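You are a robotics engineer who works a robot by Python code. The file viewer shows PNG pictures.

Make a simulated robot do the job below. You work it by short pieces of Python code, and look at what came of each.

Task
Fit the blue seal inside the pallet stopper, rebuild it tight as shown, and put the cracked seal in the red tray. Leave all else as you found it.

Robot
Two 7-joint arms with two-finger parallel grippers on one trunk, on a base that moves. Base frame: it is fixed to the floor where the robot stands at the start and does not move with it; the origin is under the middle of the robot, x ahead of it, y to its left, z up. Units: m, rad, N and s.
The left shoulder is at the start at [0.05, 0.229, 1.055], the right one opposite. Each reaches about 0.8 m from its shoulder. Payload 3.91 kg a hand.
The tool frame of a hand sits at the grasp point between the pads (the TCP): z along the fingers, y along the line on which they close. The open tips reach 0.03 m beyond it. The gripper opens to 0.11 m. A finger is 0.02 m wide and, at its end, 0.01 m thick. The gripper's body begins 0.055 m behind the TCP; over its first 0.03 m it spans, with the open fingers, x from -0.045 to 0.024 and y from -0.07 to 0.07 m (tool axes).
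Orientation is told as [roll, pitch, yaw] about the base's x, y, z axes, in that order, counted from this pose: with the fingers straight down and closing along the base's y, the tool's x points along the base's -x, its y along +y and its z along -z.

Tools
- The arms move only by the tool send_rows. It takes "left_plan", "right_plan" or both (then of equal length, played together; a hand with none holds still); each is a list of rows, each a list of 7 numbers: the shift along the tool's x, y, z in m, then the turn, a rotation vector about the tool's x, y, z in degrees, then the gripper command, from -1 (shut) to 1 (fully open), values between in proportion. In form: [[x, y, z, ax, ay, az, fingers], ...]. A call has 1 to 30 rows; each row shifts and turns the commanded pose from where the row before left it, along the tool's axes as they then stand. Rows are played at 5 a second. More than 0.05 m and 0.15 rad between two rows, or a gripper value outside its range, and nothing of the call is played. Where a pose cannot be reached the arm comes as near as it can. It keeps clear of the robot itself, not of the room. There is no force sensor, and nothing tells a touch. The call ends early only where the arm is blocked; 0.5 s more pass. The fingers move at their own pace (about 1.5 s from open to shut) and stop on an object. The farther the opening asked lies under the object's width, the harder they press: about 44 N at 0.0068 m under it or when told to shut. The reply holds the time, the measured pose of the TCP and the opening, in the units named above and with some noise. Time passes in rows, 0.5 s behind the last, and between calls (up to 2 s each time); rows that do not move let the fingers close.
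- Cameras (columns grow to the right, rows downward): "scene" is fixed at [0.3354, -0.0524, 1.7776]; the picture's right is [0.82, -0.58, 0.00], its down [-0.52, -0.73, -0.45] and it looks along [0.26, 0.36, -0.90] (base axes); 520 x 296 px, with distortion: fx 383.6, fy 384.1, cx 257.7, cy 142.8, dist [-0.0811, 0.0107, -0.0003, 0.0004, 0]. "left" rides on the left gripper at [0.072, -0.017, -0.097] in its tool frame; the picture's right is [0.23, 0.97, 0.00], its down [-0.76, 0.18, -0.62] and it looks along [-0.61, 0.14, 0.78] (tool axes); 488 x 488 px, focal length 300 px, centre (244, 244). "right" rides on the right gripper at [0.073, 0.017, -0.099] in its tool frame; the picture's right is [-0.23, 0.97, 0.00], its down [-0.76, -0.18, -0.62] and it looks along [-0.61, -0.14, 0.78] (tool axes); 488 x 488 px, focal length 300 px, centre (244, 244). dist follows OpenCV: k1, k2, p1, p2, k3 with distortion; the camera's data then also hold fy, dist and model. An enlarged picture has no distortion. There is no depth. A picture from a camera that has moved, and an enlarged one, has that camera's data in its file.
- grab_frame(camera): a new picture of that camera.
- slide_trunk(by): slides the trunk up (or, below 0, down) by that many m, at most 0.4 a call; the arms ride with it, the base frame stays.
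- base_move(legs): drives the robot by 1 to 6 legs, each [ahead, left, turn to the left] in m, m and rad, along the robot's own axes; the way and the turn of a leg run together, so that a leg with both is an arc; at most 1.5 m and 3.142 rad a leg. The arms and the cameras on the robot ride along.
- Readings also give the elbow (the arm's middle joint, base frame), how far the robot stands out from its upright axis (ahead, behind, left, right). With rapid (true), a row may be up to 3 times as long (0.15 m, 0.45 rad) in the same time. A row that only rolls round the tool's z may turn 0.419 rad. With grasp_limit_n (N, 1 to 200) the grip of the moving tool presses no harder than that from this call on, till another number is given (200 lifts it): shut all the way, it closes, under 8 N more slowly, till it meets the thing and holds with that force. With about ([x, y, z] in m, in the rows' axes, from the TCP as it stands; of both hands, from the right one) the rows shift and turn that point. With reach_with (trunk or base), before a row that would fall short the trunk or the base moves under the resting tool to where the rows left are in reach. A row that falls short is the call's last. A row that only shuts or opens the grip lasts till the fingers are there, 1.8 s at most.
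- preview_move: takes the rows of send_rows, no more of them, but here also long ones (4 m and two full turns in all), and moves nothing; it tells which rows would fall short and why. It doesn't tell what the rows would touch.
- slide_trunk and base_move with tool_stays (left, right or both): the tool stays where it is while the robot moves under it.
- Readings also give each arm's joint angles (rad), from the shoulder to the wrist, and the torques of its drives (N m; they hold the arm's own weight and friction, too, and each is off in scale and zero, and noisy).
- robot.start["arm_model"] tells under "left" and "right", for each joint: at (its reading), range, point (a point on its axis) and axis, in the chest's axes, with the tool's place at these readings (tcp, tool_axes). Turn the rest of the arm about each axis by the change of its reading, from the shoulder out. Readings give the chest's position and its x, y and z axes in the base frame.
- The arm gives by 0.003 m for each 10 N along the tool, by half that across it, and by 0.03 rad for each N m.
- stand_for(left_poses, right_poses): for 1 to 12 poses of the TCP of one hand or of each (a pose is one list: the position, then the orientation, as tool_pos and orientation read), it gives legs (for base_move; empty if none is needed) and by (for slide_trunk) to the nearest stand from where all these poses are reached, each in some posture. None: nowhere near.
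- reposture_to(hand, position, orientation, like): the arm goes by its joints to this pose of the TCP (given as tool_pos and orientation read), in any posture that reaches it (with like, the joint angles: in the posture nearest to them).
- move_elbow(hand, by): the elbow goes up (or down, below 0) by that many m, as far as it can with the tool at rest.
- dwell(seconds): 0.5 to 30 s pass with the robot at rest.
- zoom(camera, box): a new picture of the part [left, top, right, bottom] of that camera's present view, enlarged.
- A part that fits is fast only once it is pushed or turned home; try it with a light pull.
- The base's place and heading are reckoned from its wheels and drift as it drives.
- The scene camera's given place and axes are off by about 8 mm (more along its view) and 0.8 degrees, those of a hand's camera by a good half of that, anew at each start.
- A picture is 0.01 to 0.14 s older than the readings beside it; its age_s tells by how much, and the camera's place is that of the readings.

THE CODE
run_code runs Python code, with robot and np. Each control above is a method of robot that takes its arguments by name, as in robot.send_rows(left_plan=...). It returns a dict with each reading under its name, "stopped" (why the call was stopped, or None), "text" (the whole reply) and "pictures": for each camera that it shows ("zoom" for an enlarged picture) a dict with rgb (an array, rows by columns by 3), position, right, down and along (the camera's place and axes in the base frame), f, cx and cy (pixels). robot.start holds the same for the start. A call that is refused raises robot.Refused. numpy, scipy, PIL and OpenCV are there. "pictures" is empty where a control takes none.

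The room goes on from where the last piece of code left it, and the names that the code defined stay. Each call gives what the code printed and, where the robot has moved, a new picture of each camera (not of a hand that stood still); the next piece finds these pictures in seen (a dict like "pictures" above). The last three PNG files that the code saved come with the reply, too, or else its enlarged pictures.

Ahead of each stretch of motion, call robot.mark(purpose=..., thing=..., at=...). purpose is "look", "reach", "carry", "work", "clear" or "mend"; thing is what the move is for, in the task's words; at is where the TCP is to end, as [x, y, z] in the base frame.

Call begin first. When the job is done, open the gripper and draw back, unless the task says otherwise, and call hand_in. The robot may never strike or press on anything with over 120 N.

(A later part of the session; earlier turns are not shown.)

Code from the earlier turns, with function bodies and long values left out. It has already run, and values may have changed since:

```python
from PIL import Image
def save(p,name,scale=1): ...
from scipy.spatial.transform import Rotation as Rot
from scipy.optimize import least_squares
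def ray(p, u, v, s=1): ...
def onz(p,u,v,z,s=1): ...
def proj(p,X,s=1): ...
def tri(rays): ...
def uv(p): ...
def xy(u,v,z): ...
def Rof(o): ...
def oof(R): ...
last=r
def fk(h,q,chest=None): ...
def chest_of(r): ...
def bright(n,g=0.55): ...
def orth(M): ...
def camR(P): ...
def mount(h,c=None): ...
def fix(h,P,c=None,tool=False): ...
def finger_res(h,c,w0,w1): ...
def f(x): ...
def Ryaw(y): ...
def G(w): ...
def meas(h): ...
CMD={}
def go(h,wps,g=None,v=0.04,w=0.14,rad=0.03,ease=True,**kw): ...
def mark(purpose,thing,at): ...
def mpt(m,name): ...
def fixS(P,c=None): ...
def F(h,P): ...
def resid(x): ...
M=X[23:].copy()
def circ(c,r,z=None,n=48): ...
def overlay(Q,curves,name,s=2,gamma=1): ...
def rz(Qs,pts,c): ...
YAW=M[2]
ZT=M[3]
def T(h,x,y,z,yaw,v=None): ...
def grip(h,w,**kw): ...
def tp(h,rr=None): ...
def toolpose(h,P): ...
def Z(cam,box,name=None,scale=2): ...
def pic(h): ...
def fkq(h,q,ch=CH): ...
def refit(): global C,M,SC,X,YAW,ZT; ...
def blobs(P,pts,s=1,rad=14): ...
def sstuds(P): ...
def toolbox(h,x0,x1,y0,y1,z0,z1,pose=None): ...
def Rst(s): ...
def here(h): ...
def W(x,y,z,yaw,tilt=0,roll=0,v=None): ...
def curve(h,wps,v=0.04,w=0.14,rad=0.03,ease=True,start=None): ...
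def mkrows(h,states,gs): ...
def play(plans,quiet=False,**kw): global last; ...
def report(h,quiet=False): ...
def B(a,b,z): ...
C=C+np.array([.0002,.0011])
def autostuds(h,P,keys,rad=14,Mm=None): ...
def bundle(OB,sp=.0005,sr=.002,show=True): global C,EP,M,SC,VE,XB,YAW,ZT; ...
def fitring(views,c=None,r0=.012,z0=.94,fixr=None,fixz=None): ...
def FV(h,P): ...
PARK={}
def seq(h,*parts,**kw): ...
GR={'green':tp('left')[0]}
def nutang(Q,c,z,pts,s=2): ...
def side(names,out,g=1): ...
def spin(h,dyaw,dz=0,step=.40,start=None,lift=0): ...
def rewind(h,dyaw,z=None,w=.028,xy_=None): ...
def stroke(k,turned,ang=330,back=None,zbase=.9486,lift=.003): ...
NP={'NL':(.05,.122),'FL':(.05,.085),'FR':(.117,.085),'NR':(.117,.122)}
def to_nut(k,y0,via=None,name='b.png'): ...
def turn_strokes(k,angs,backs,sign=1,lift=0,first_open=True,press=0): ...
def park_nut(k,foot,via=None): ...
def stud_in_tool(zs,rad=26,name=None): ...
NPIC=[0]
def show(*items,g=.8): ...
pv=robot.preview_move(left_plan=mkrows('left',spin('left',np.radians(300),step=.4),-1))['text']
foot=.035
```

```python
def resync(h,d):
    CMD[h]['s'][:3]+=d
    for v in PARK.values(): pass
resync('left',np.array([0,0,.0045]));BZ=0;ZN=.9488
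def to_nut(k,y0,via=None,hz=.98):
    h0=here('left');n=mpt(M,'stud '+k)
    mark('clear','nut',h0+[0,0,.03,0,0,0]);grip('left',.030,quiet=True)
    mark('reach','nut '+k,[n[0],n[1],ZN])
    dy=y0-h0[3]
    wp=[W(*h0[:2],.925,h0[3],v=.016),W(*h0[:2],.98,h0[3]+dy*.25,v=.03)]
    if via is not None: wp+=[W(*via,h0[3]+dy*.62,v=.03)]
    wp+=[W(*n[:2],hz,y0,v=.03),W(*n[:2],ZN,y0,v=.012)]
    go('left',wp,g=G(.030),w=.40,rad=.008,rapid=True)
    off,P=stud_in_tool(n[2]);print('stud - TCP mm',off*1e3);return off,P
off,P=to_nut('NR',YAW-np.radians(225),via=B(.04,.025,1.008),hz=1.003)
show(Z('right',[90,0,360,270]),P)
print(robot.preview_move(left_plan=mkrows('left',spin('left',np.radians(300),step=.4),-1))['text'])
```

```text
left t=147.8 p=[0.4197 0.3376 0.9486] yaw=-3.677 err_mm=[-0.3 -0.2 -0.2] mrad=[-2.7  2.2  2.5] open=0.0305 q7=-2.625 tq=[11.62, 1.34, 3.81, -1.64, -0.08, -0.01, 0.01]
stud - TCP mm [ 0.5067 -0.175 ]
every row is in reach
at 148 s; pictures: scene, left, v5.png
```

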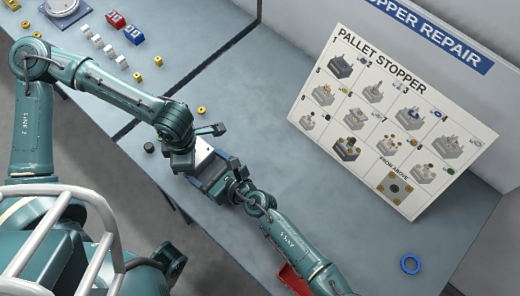

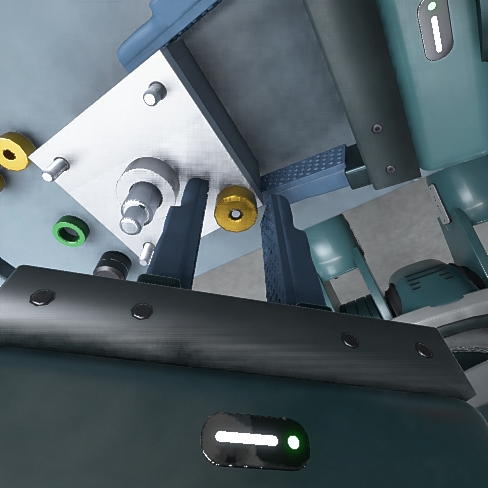

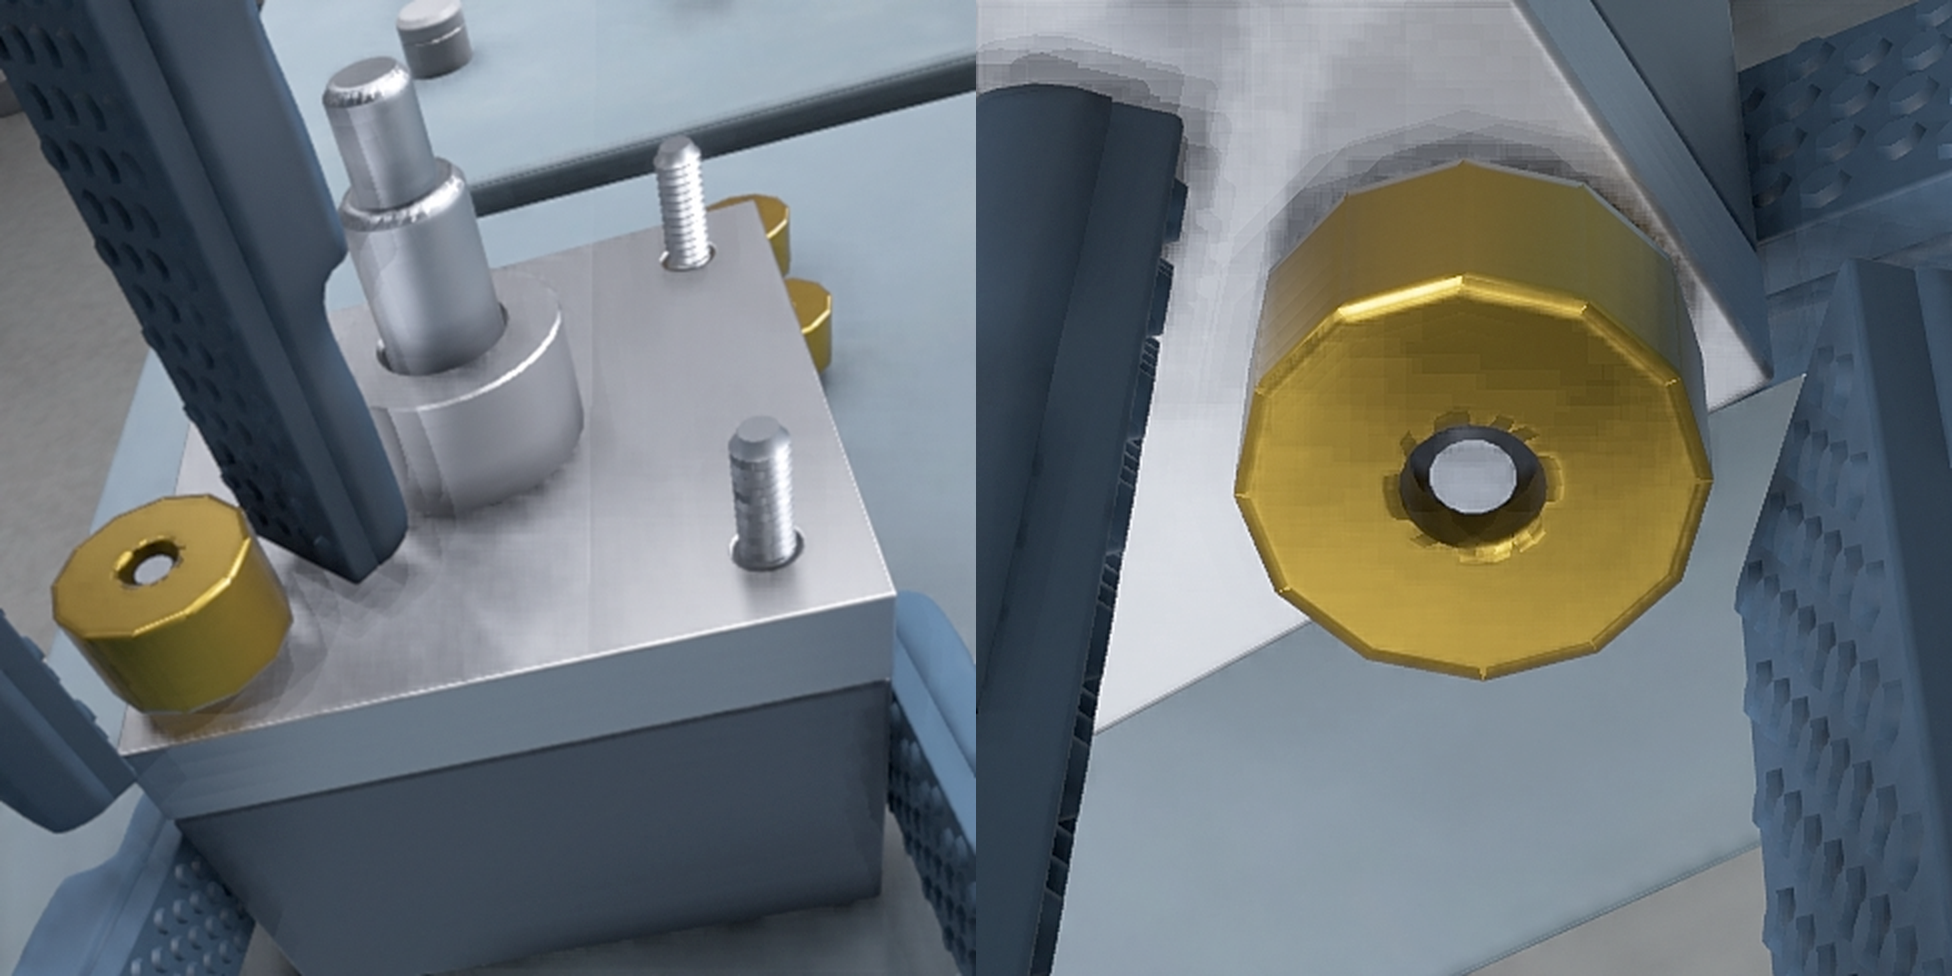

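```python
mark('work','nut NR',here('left')+[0,0,.007,0,0,0])
o=turn_strokes('NR',[300]*5,[0]+[300]*4,lift=.003);report('right')
show(Z('right',[90,0,360,270]),Z('left',[190,170,280,260]))
```

```text
NR 0 t 151.3 open 0.0204 z 0.9492 err [-0.2  0.1 -0.4  2.1  3.5  8.8] tq [13.39  1.92  3.69 -2.41 -0.01 -0.03  0.03] q7 2.545
NR 1 t 158.1 open 0.0204 z 0.9505 err [ 0.1 -0.8 -0.  -1.6 -2.4  2.9] tq [11.89  2.52  3.19 -1.86 -0.03  0.04  0.03] q7 2.538
NR 2 t 164.9 open 0.0204 z 0.9526 err [ 0.2 -1.1  1.3 -0.2  1.1  4.7] tq [12.06  2.21  3.14 -2.23 -0.08  0.13  0.09] q7 2.532
NR 3 t 171.5 open 0.0204 z 0.9539 err [0.1 0.1 1.7 1.8 2.7 5.3] tq [12.17  2.07  3.35 -2.24 -0.05  0.06  0.02] q7 2.532
NR 4 t 178.1 open 0.0204 z 0.9575 err [ 0.5 -0.5  1.5  0.3 -0.7  0.7] tq [12.44  2.25  3.07 -2.79 -0.14  0.06  0.05] q7 2.525
right t=178.1 p=[0.4545 0.3288 0.8913] yaw=-1.319 err_mm=[ 0.7  1.  -1.2] mrad=[-0.8  0.3 -2.9] open=0.084 q7=-1.199 tq=[13.55, -0.65, 5.56, 1.53, 0.15, -0.26, 0.32]
at 178 s; pictures: scene, left, v6.png
```

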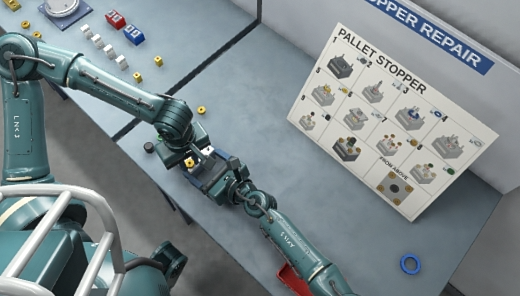

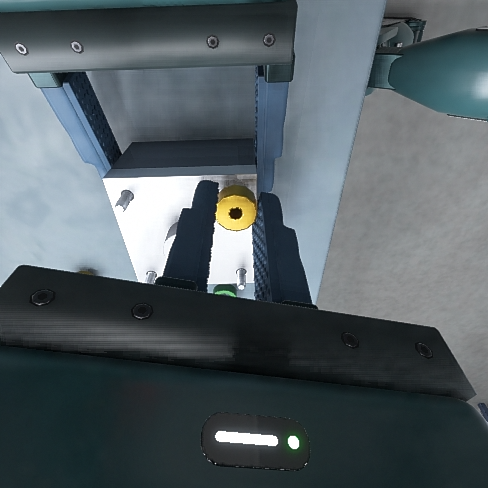

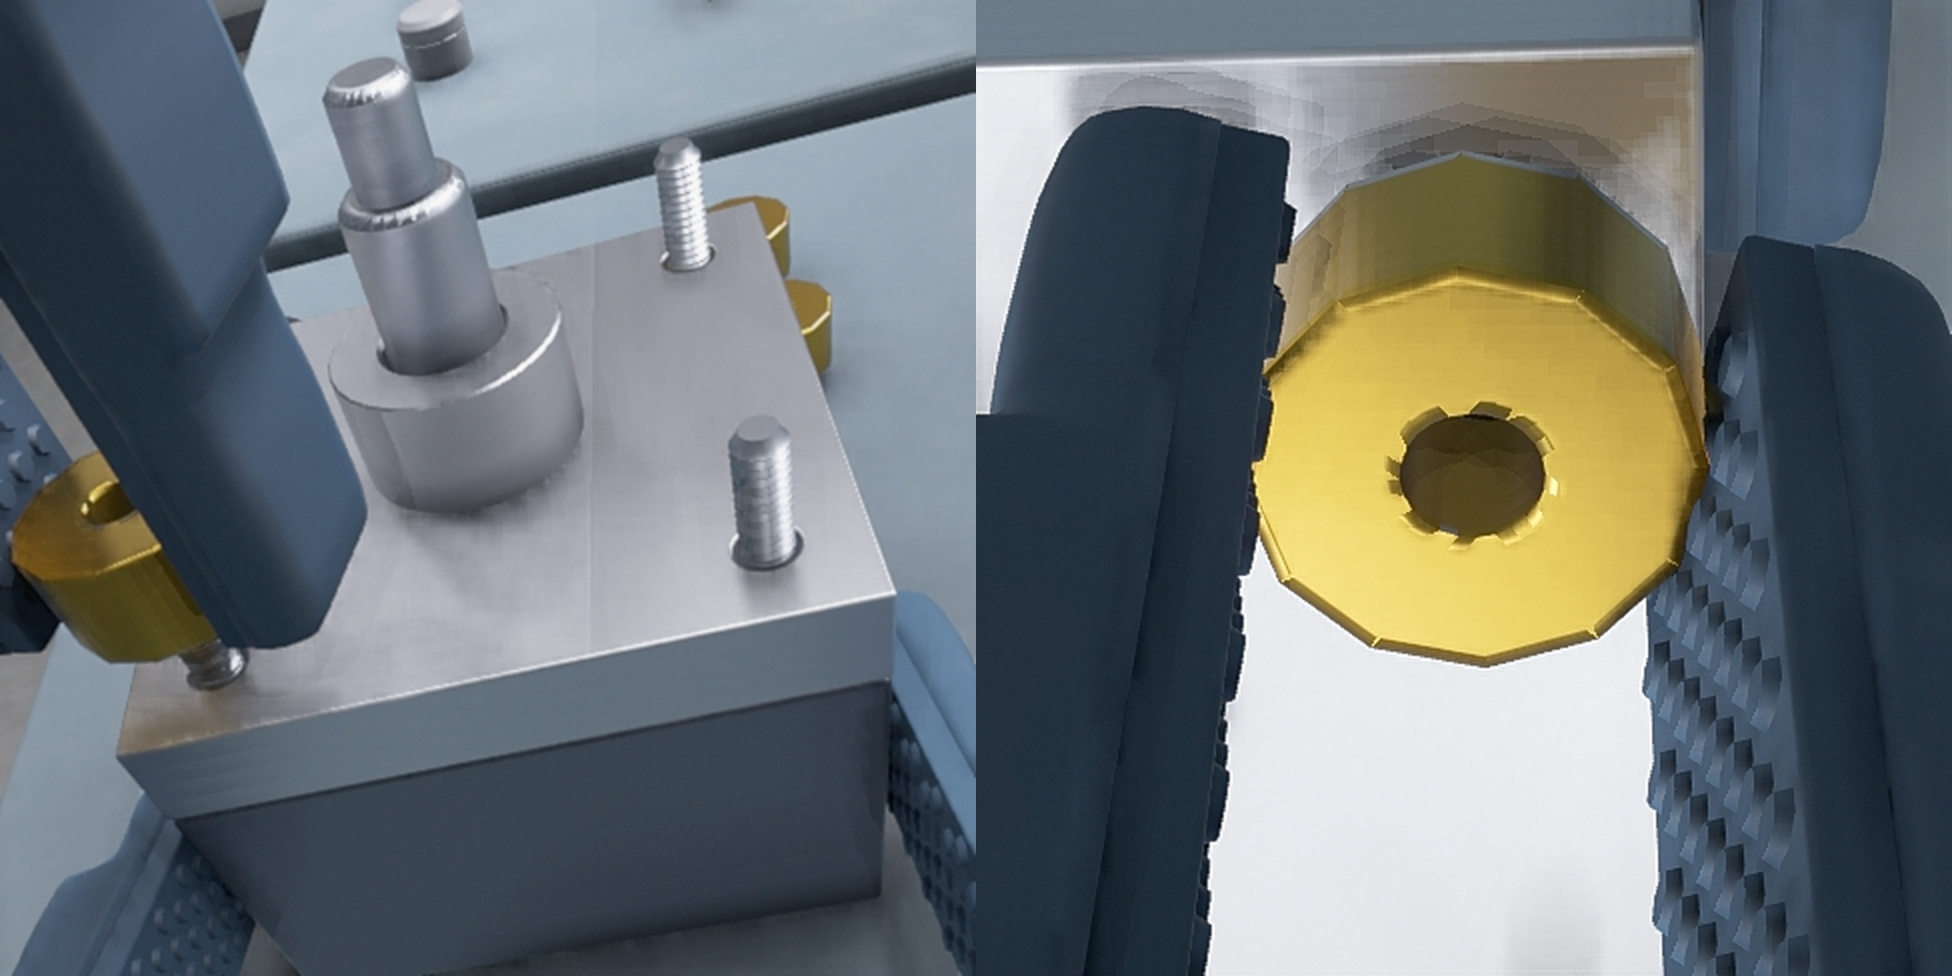

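```python
def mkrows(h,states,gs):
    a=here(h);p=a[:3].copy();Ra=Rst(a);rows=[]
    if np.isscalar(gs): gs=[gs]*len(states)
    for s,g in zip(states,gs):
        d=np.round(Ra.T@(s[:3]-p),4);rv=np.round(np.degrees(Rot.from_matrix(Ra.T@Rst(s)).as_rotvec()),2)
        rows.append([float(x)+0. for x in(*d,*rv)]+[float(g)]);p=p+Ra@d;Ra=Ra@Rot.from_rotvec(np.radians(rv)).as_matrix()
    return rows
resync('left',np.array([0,0,.0015]))
foot=.0345;h0=here('left');y=h0[3];pk=B(*NP['NR'],ZT+foot-.0003)
mark('carry','nut NR',pk)
go('left',[W(*h0[:2],.975,y,v=.011),W(*h0[:2],1.008,y,v=.025),W(*B(.04,.04,1.008),y,v=.04),W(*pk[:2],.96,y,v=.04),W(*pk[:2],pk[2]+.012,y,v=.028),W(*pk,y,v=.007)],rad=.012)
PARK['NR']=dict(cmd=here('left'),act=tp('left')[0],foot=foot)
show(Z('left',[120,100,360,340]),Z('right',[90,0,360,270]))
```

```text
left t=180.9 p=[0.5262 0.5229 0.8955] yaw=1.559 err_mm=[1.  0.5 0.4] mrad=[0.5 0.5 3.2] open=0.0204 q7=1.916 tq=[15.18, 4.32, 3.9, -1.13, -0.11, 0.08, 0.06]
at 181 s; pictures: scene, left, v7.png
```

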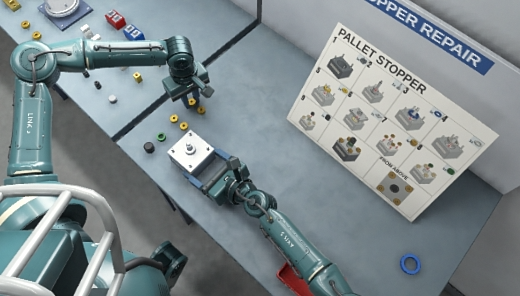

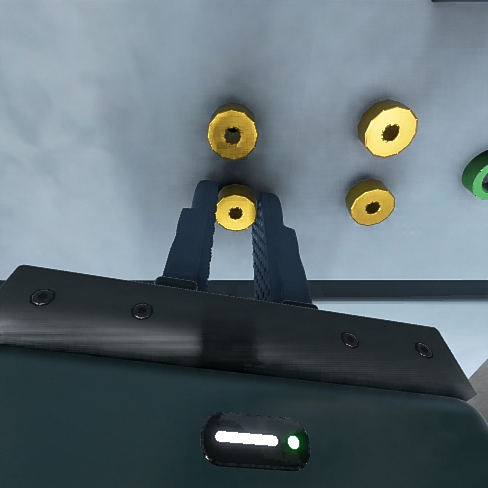

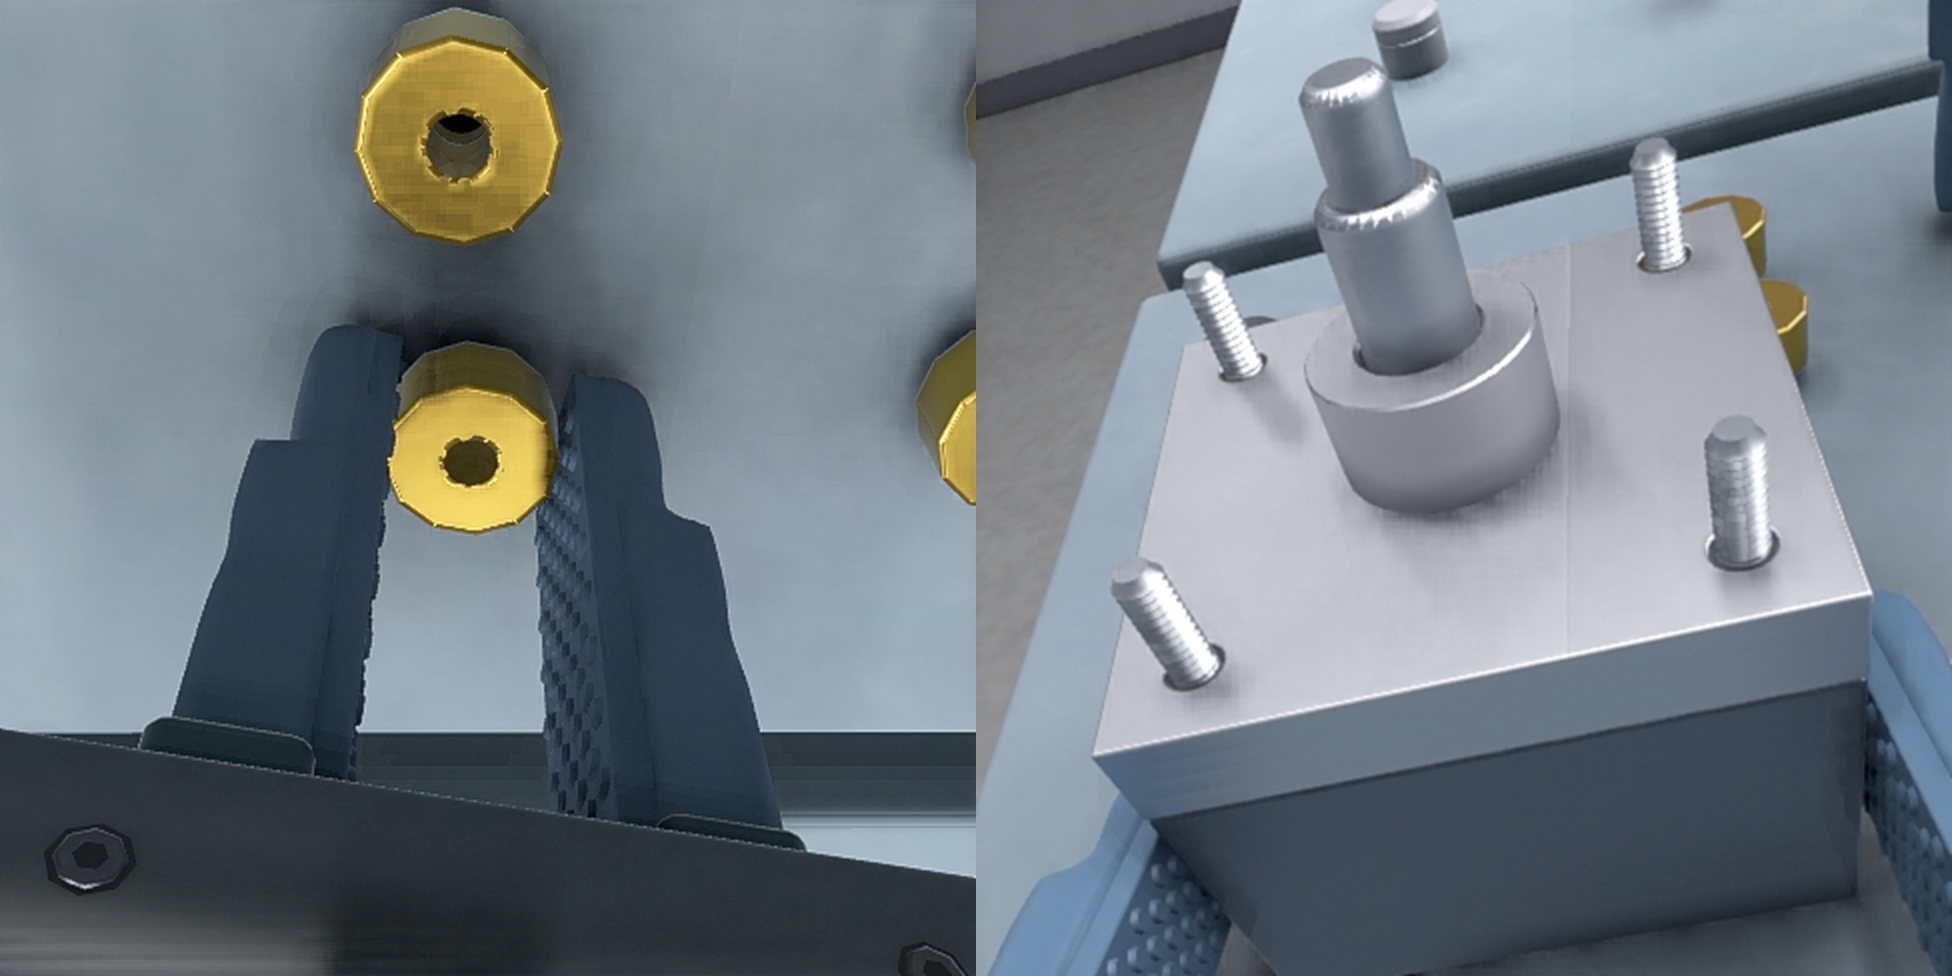

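```python
h0=here('left')
mark('clear','nut',h0+[0,0,.03,0,0,0]);grip('left',.030,quiet=True)
mark('reach','cover',[*C,.9487])
s=curve('left',[W(*h0[:2],.925,h0[3],v=.016),W(*h0[:2],.975,h0[3]-.2,v=.03),W(*B(.03,.03,1.008),YAW+.15,v=.04),W(*C,1.0,YAW,v=.03),W(*C,.9487,YAW,v=.014)],rad=.012)
play({'left':(s,[G(.030)]*3+[G(.042)]*(len(s)-3))})
lc0=Z('left',[140,90,350,300]);show(lc0,Z('right',[90,0,360,270]))
```

```text
left t=185.3 p=[0.4419 0.3731 0.9503] yaw=0.250 err_mm=[-0.2 -2.1  1.6] mrad=[-1.2 -0.2  1.8] open=0.0424 q7=1.152 tq=[12.47, 2.78, 3.85, -1.57, 0.0, 0.03, 0.03]
at 185 s; pictures: scene, left, v8.png
```

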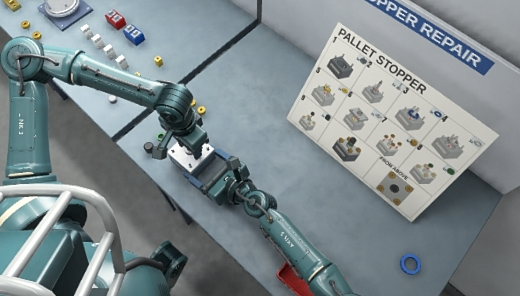

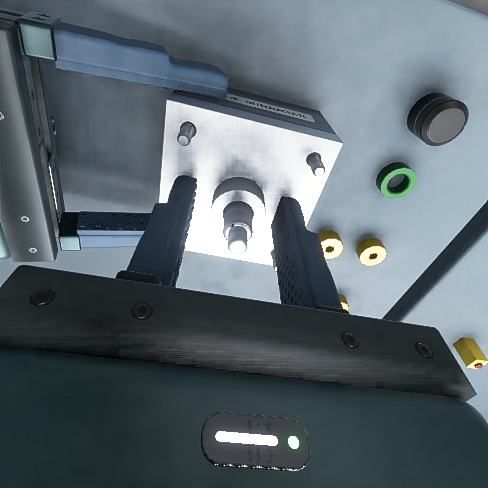

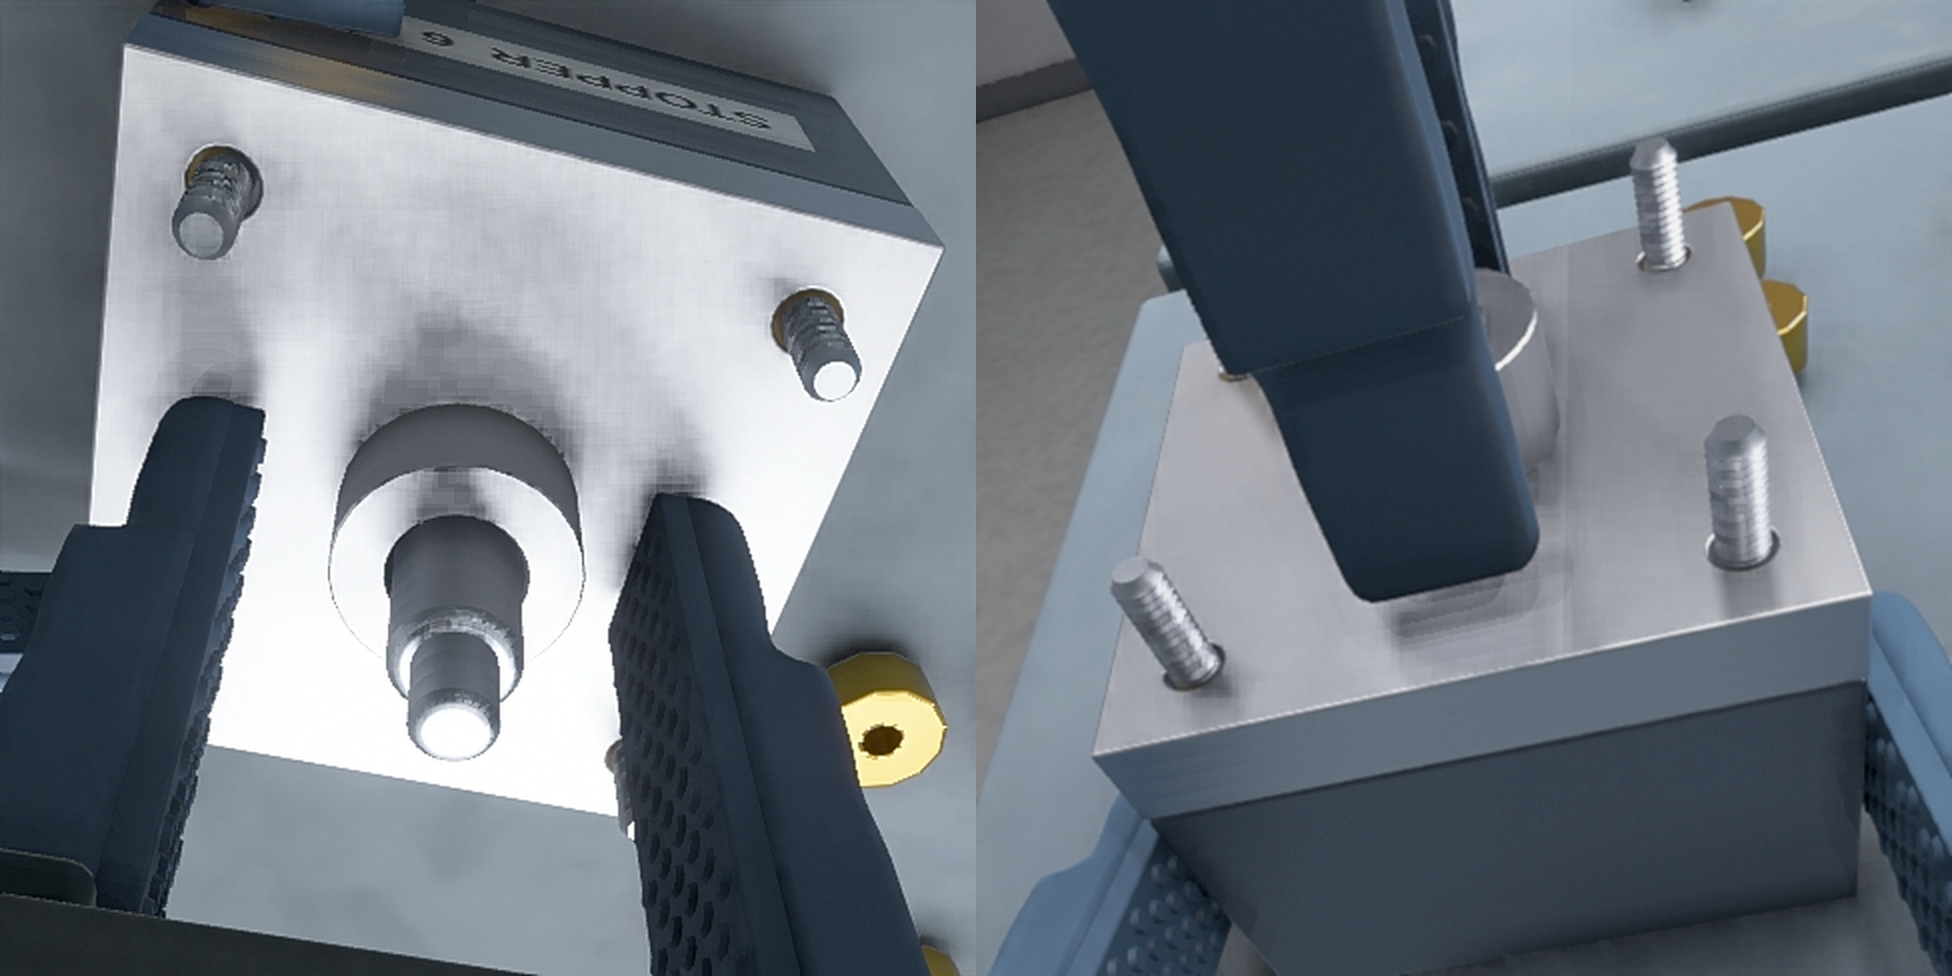

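```python
def vispose(h,P,pts,px,s=2,prior=.002):
    """tool pose that best explains the pixels of known points (tilt kept near the joints' value)"""
    p,R=P['tp']
    def f(x):
        P2=dict(P);P2['tp']=(p+x[:3],Rot.from_rotvec(x[3:]).as_matrix()@R)
        return np.r_[((proj(fix(h,P2),pts,s)-np.array(px))/1.5).ravel(),x[:3]/prior,x[3:5]/.002,x[5]/.005]
    r_=least_squares(f,np.zeros(6),x_scale=.001);return p+r_.x[:3],r_.x,r_.fun[:-6]
ZROD=.9561
pv,dx,res_=vispose('left',lc0,[mpt(M,'stud NR'),mpt(M,'stud NL'),np.r_[C,ZROD],mpt(M,'cover NR'),mpt(M,'cover NL')],[(202,234),(834,381),(454,733),(123,44),(945,247)])
print(pv,dx*1e3,res_.round(1),here('left'),last['left_tool_pos'],C)
```

```text
[0.4419 0.3738 0.9503] [ 0.0357  0.6882 -0.0299 -0.5959 -0.5103  3.1679] [-0.4  0.   0.7 -0.9  0.2  0.5  0.3 -0.  -0.9  0.4] [0.4421 0.3752 0.9487 0.2503 0.     0.    ] [0.4433, 0.3734, 0.9502] [0.4421 0.3752]
at 185 s; pictures: none, as the robot has not moved
```

```python
resync('left',np.array([0,-.0013,.001]))
mark('work','cover',[*C,1.015])
s=W(*C,.9487,YAW)[0]
seq('left',([s,s],G(.036)),([s],-1))
GR['cover']=tp('left')[0];lc1=Z('left',[140,90,350,300])
go('left',[W(*C,.965,YAW,v=.005),W(*C,.985,YAW,v=.008),W(*C,1.014,YAW,v=.015)],rad=0)
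lc2=Z('left',[140,90,350,300]);rc2=Z('right',[90,0,360,270]);show(lc1,lc2);show(rc2)
```

```text
left t=186.3 p=[0.4422 0.3751 0.9494] yaw=0.250 err_mm=[ 0.1 -0.1  0.7] mrad=[-2.1 -1.2  3. ] open=0.0275 q7=1.148 tq=[12.58, 2.98, 3.66, -1.72, -0.06, 0.01, 0.04]
left t=188.5 p=[0.4422 0.3755 1.0141] yaw=0.250 err_mm=[0.1 0.3 0.1] mrad=[-2.7 -0.8  2.6] open=0.0275 q7=1.1 tq=[13.24, 3.5, 4.26, -2.3, 0.03, -0.03, 0.02]
at 189 s; pictures: scene, left, v9.png, v10.png
```

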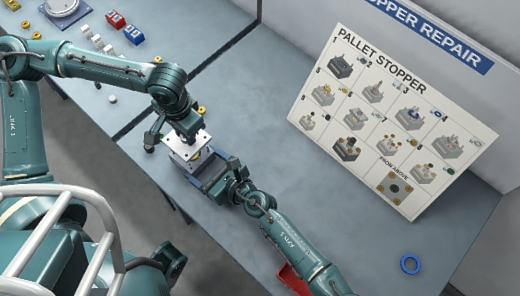

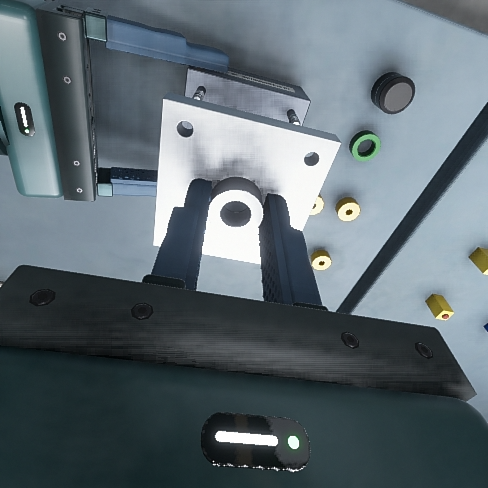

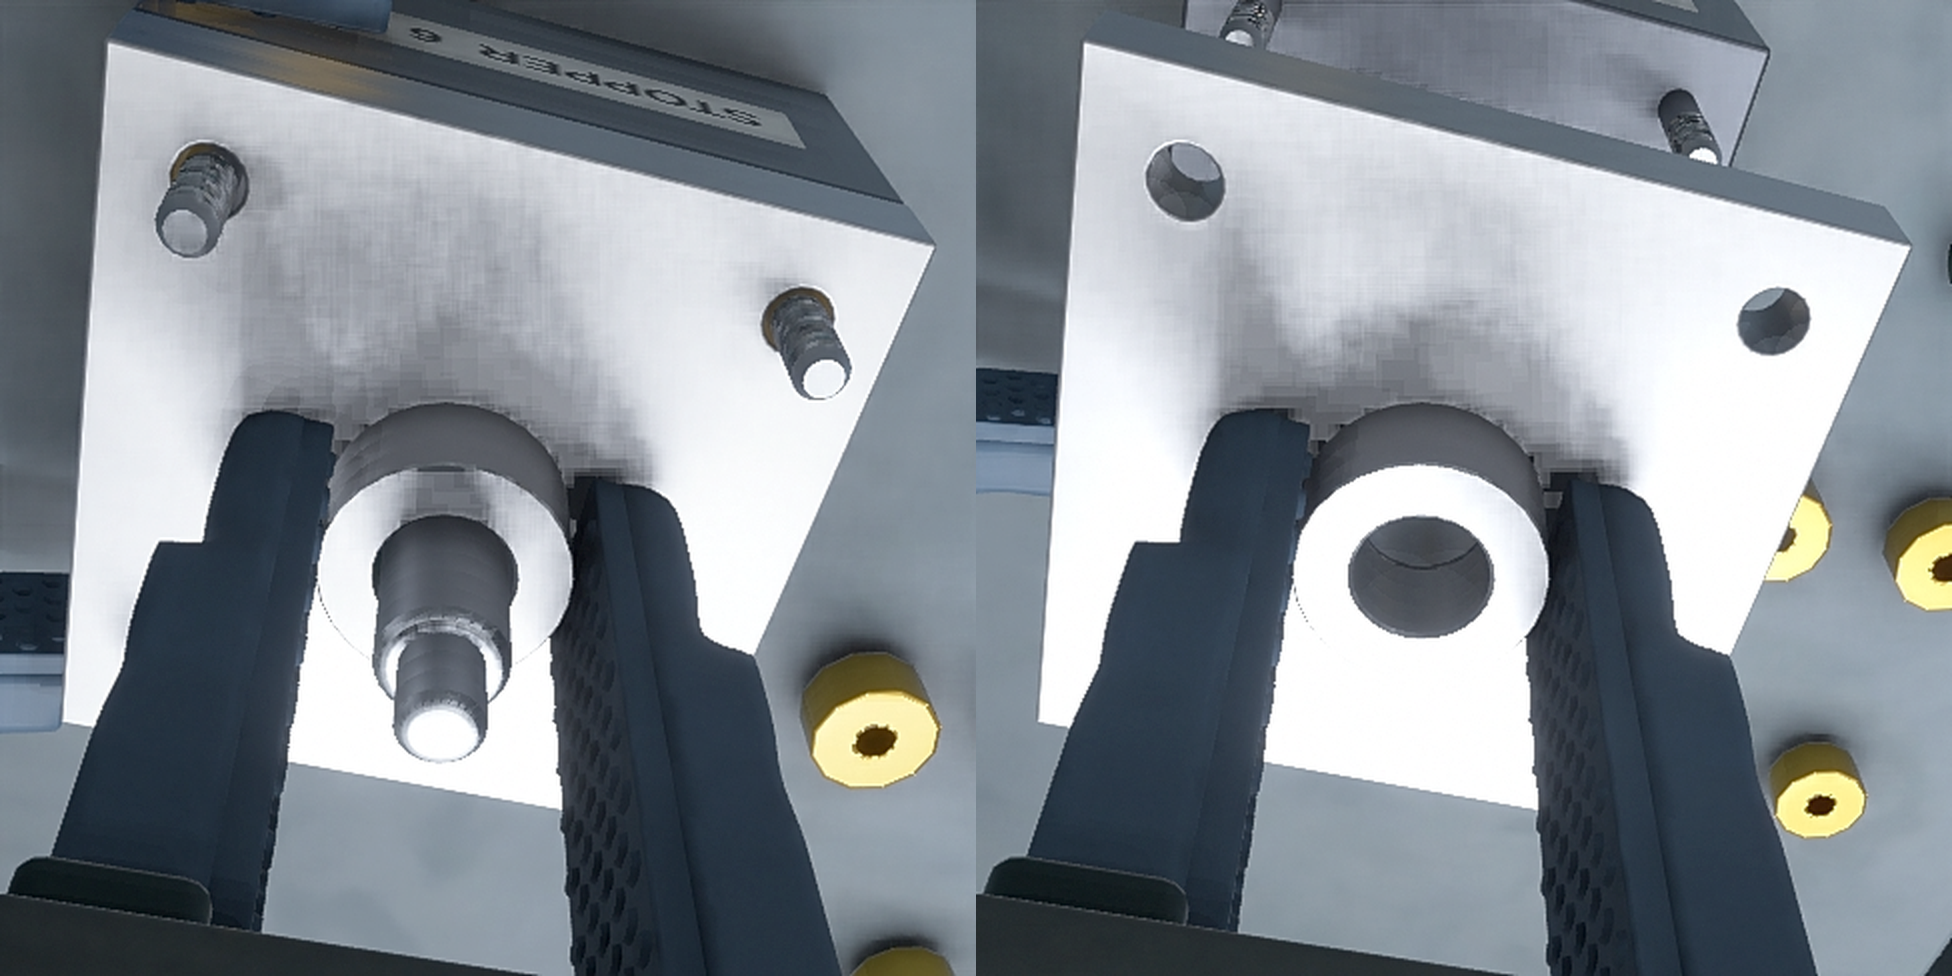

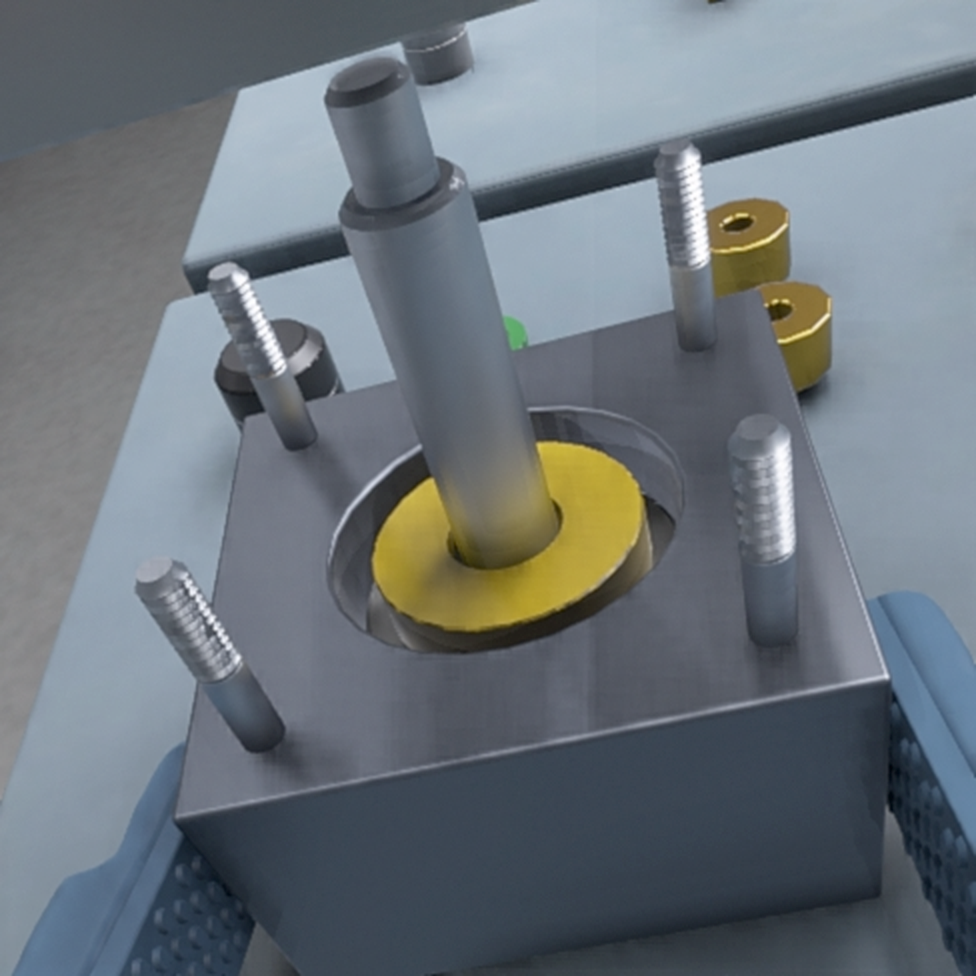

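```python
pk=B(.125,.010,GR['cover'][2]-M[8]-.0005)
mark('carry','cover',pk)
go('left',[W(*B(.06,.005,1.018),YAW,v=.03),W(*pk[:2],1.0,YAW,v=.03),W(*pk[:2],pk[2]+.015,YAW,v=.025),W(*pk,YAW,v=.006)],rad=.02)
PARK['cover']=dict(cmd=here('left'),act=tp('left')[0])
lc3=Z('left',[140,90,350,300]);show(lc3,Z('right',[170,60,350,240]));sb=Z('scene',[150,112,236,185]);show(sb)
```

```text
left t=191.3 p=[0.5599 0.4162 0.9049] yaw=0.250 err_mm=[-0.8  0.4 -1.7] mrad=[-2.3  0.   1.8] open=0.0275 q7=0.834 tq=[17.98, 1.83, 4.78, -1.63, 0.14, -0.13, 0.03]
at 191 s; pictures: scene, left, v11.png, v12.png
```

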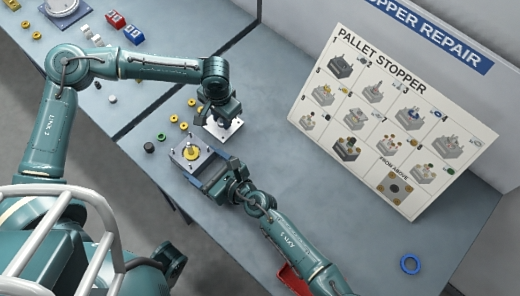

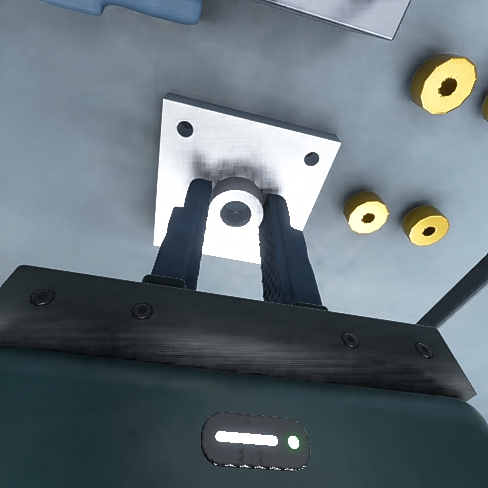

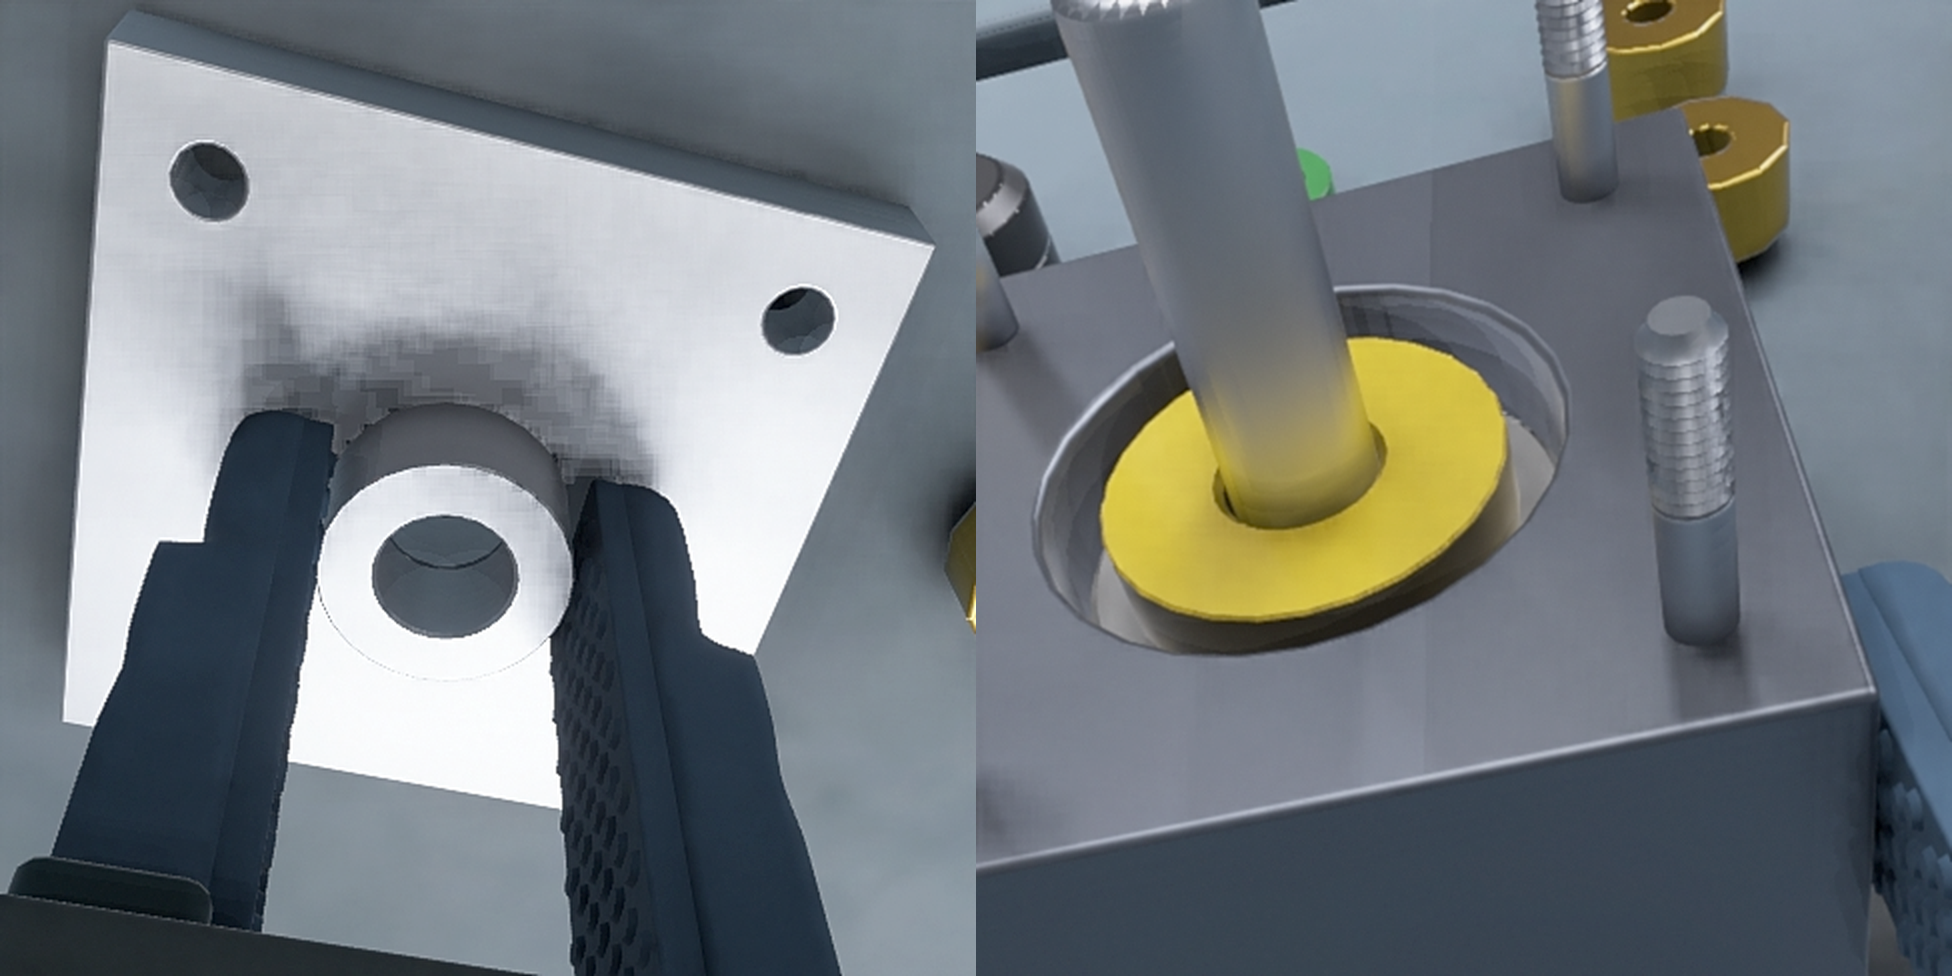

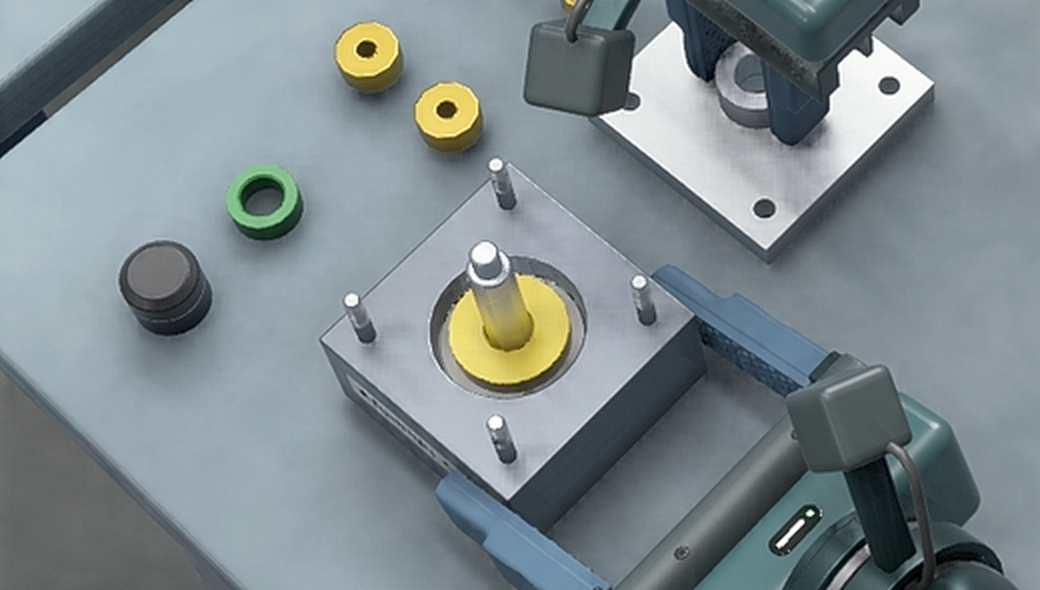

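```python
h0=here('left')
mark('clear','cover',h0+[0,0,.03,0,0,0]);grip('left',.040)
lc4=Z('left',[140,90,350,300])
mark('reach','piston rod',[*C,.953])
go('left',[W(*h0[:2],.975,YAW,v=.025),W(*B(.05,.003,1.008),YAW,v=.035),W(*C,1.003,YAW,v=.03),W(*C,.953,YAW,v=.014)],g=G(.032),rad=.015)
lp0=Z('left',[140,90,350,300]);show(lc4,lp0)
```

```text
left t=191.9 p=[0.5604 0.4167 0.9051] yaw=0.250 err_mm=[-0.3  0.8 -1.5] mrad=[-2.3 -0.8  3.7] open=0.0404 q7=0.834 tq=[16.34, 1.67, 3.7, -1.33, 0.01, -0.07, 0.02]
left t=194.5 p=[0.4415 0.3753 0.9503] yaw=0.250 err_mm=[-0.6  0.1 -2.7] mrad=[-3.4  0.   4.4] open=0.0325 q7=1.154 tq=[12.41, 3.37, 3.79, -1.42, -0.04, -0.03, 0.03]
at 195 s; pictures: scene, left, v13.png
```

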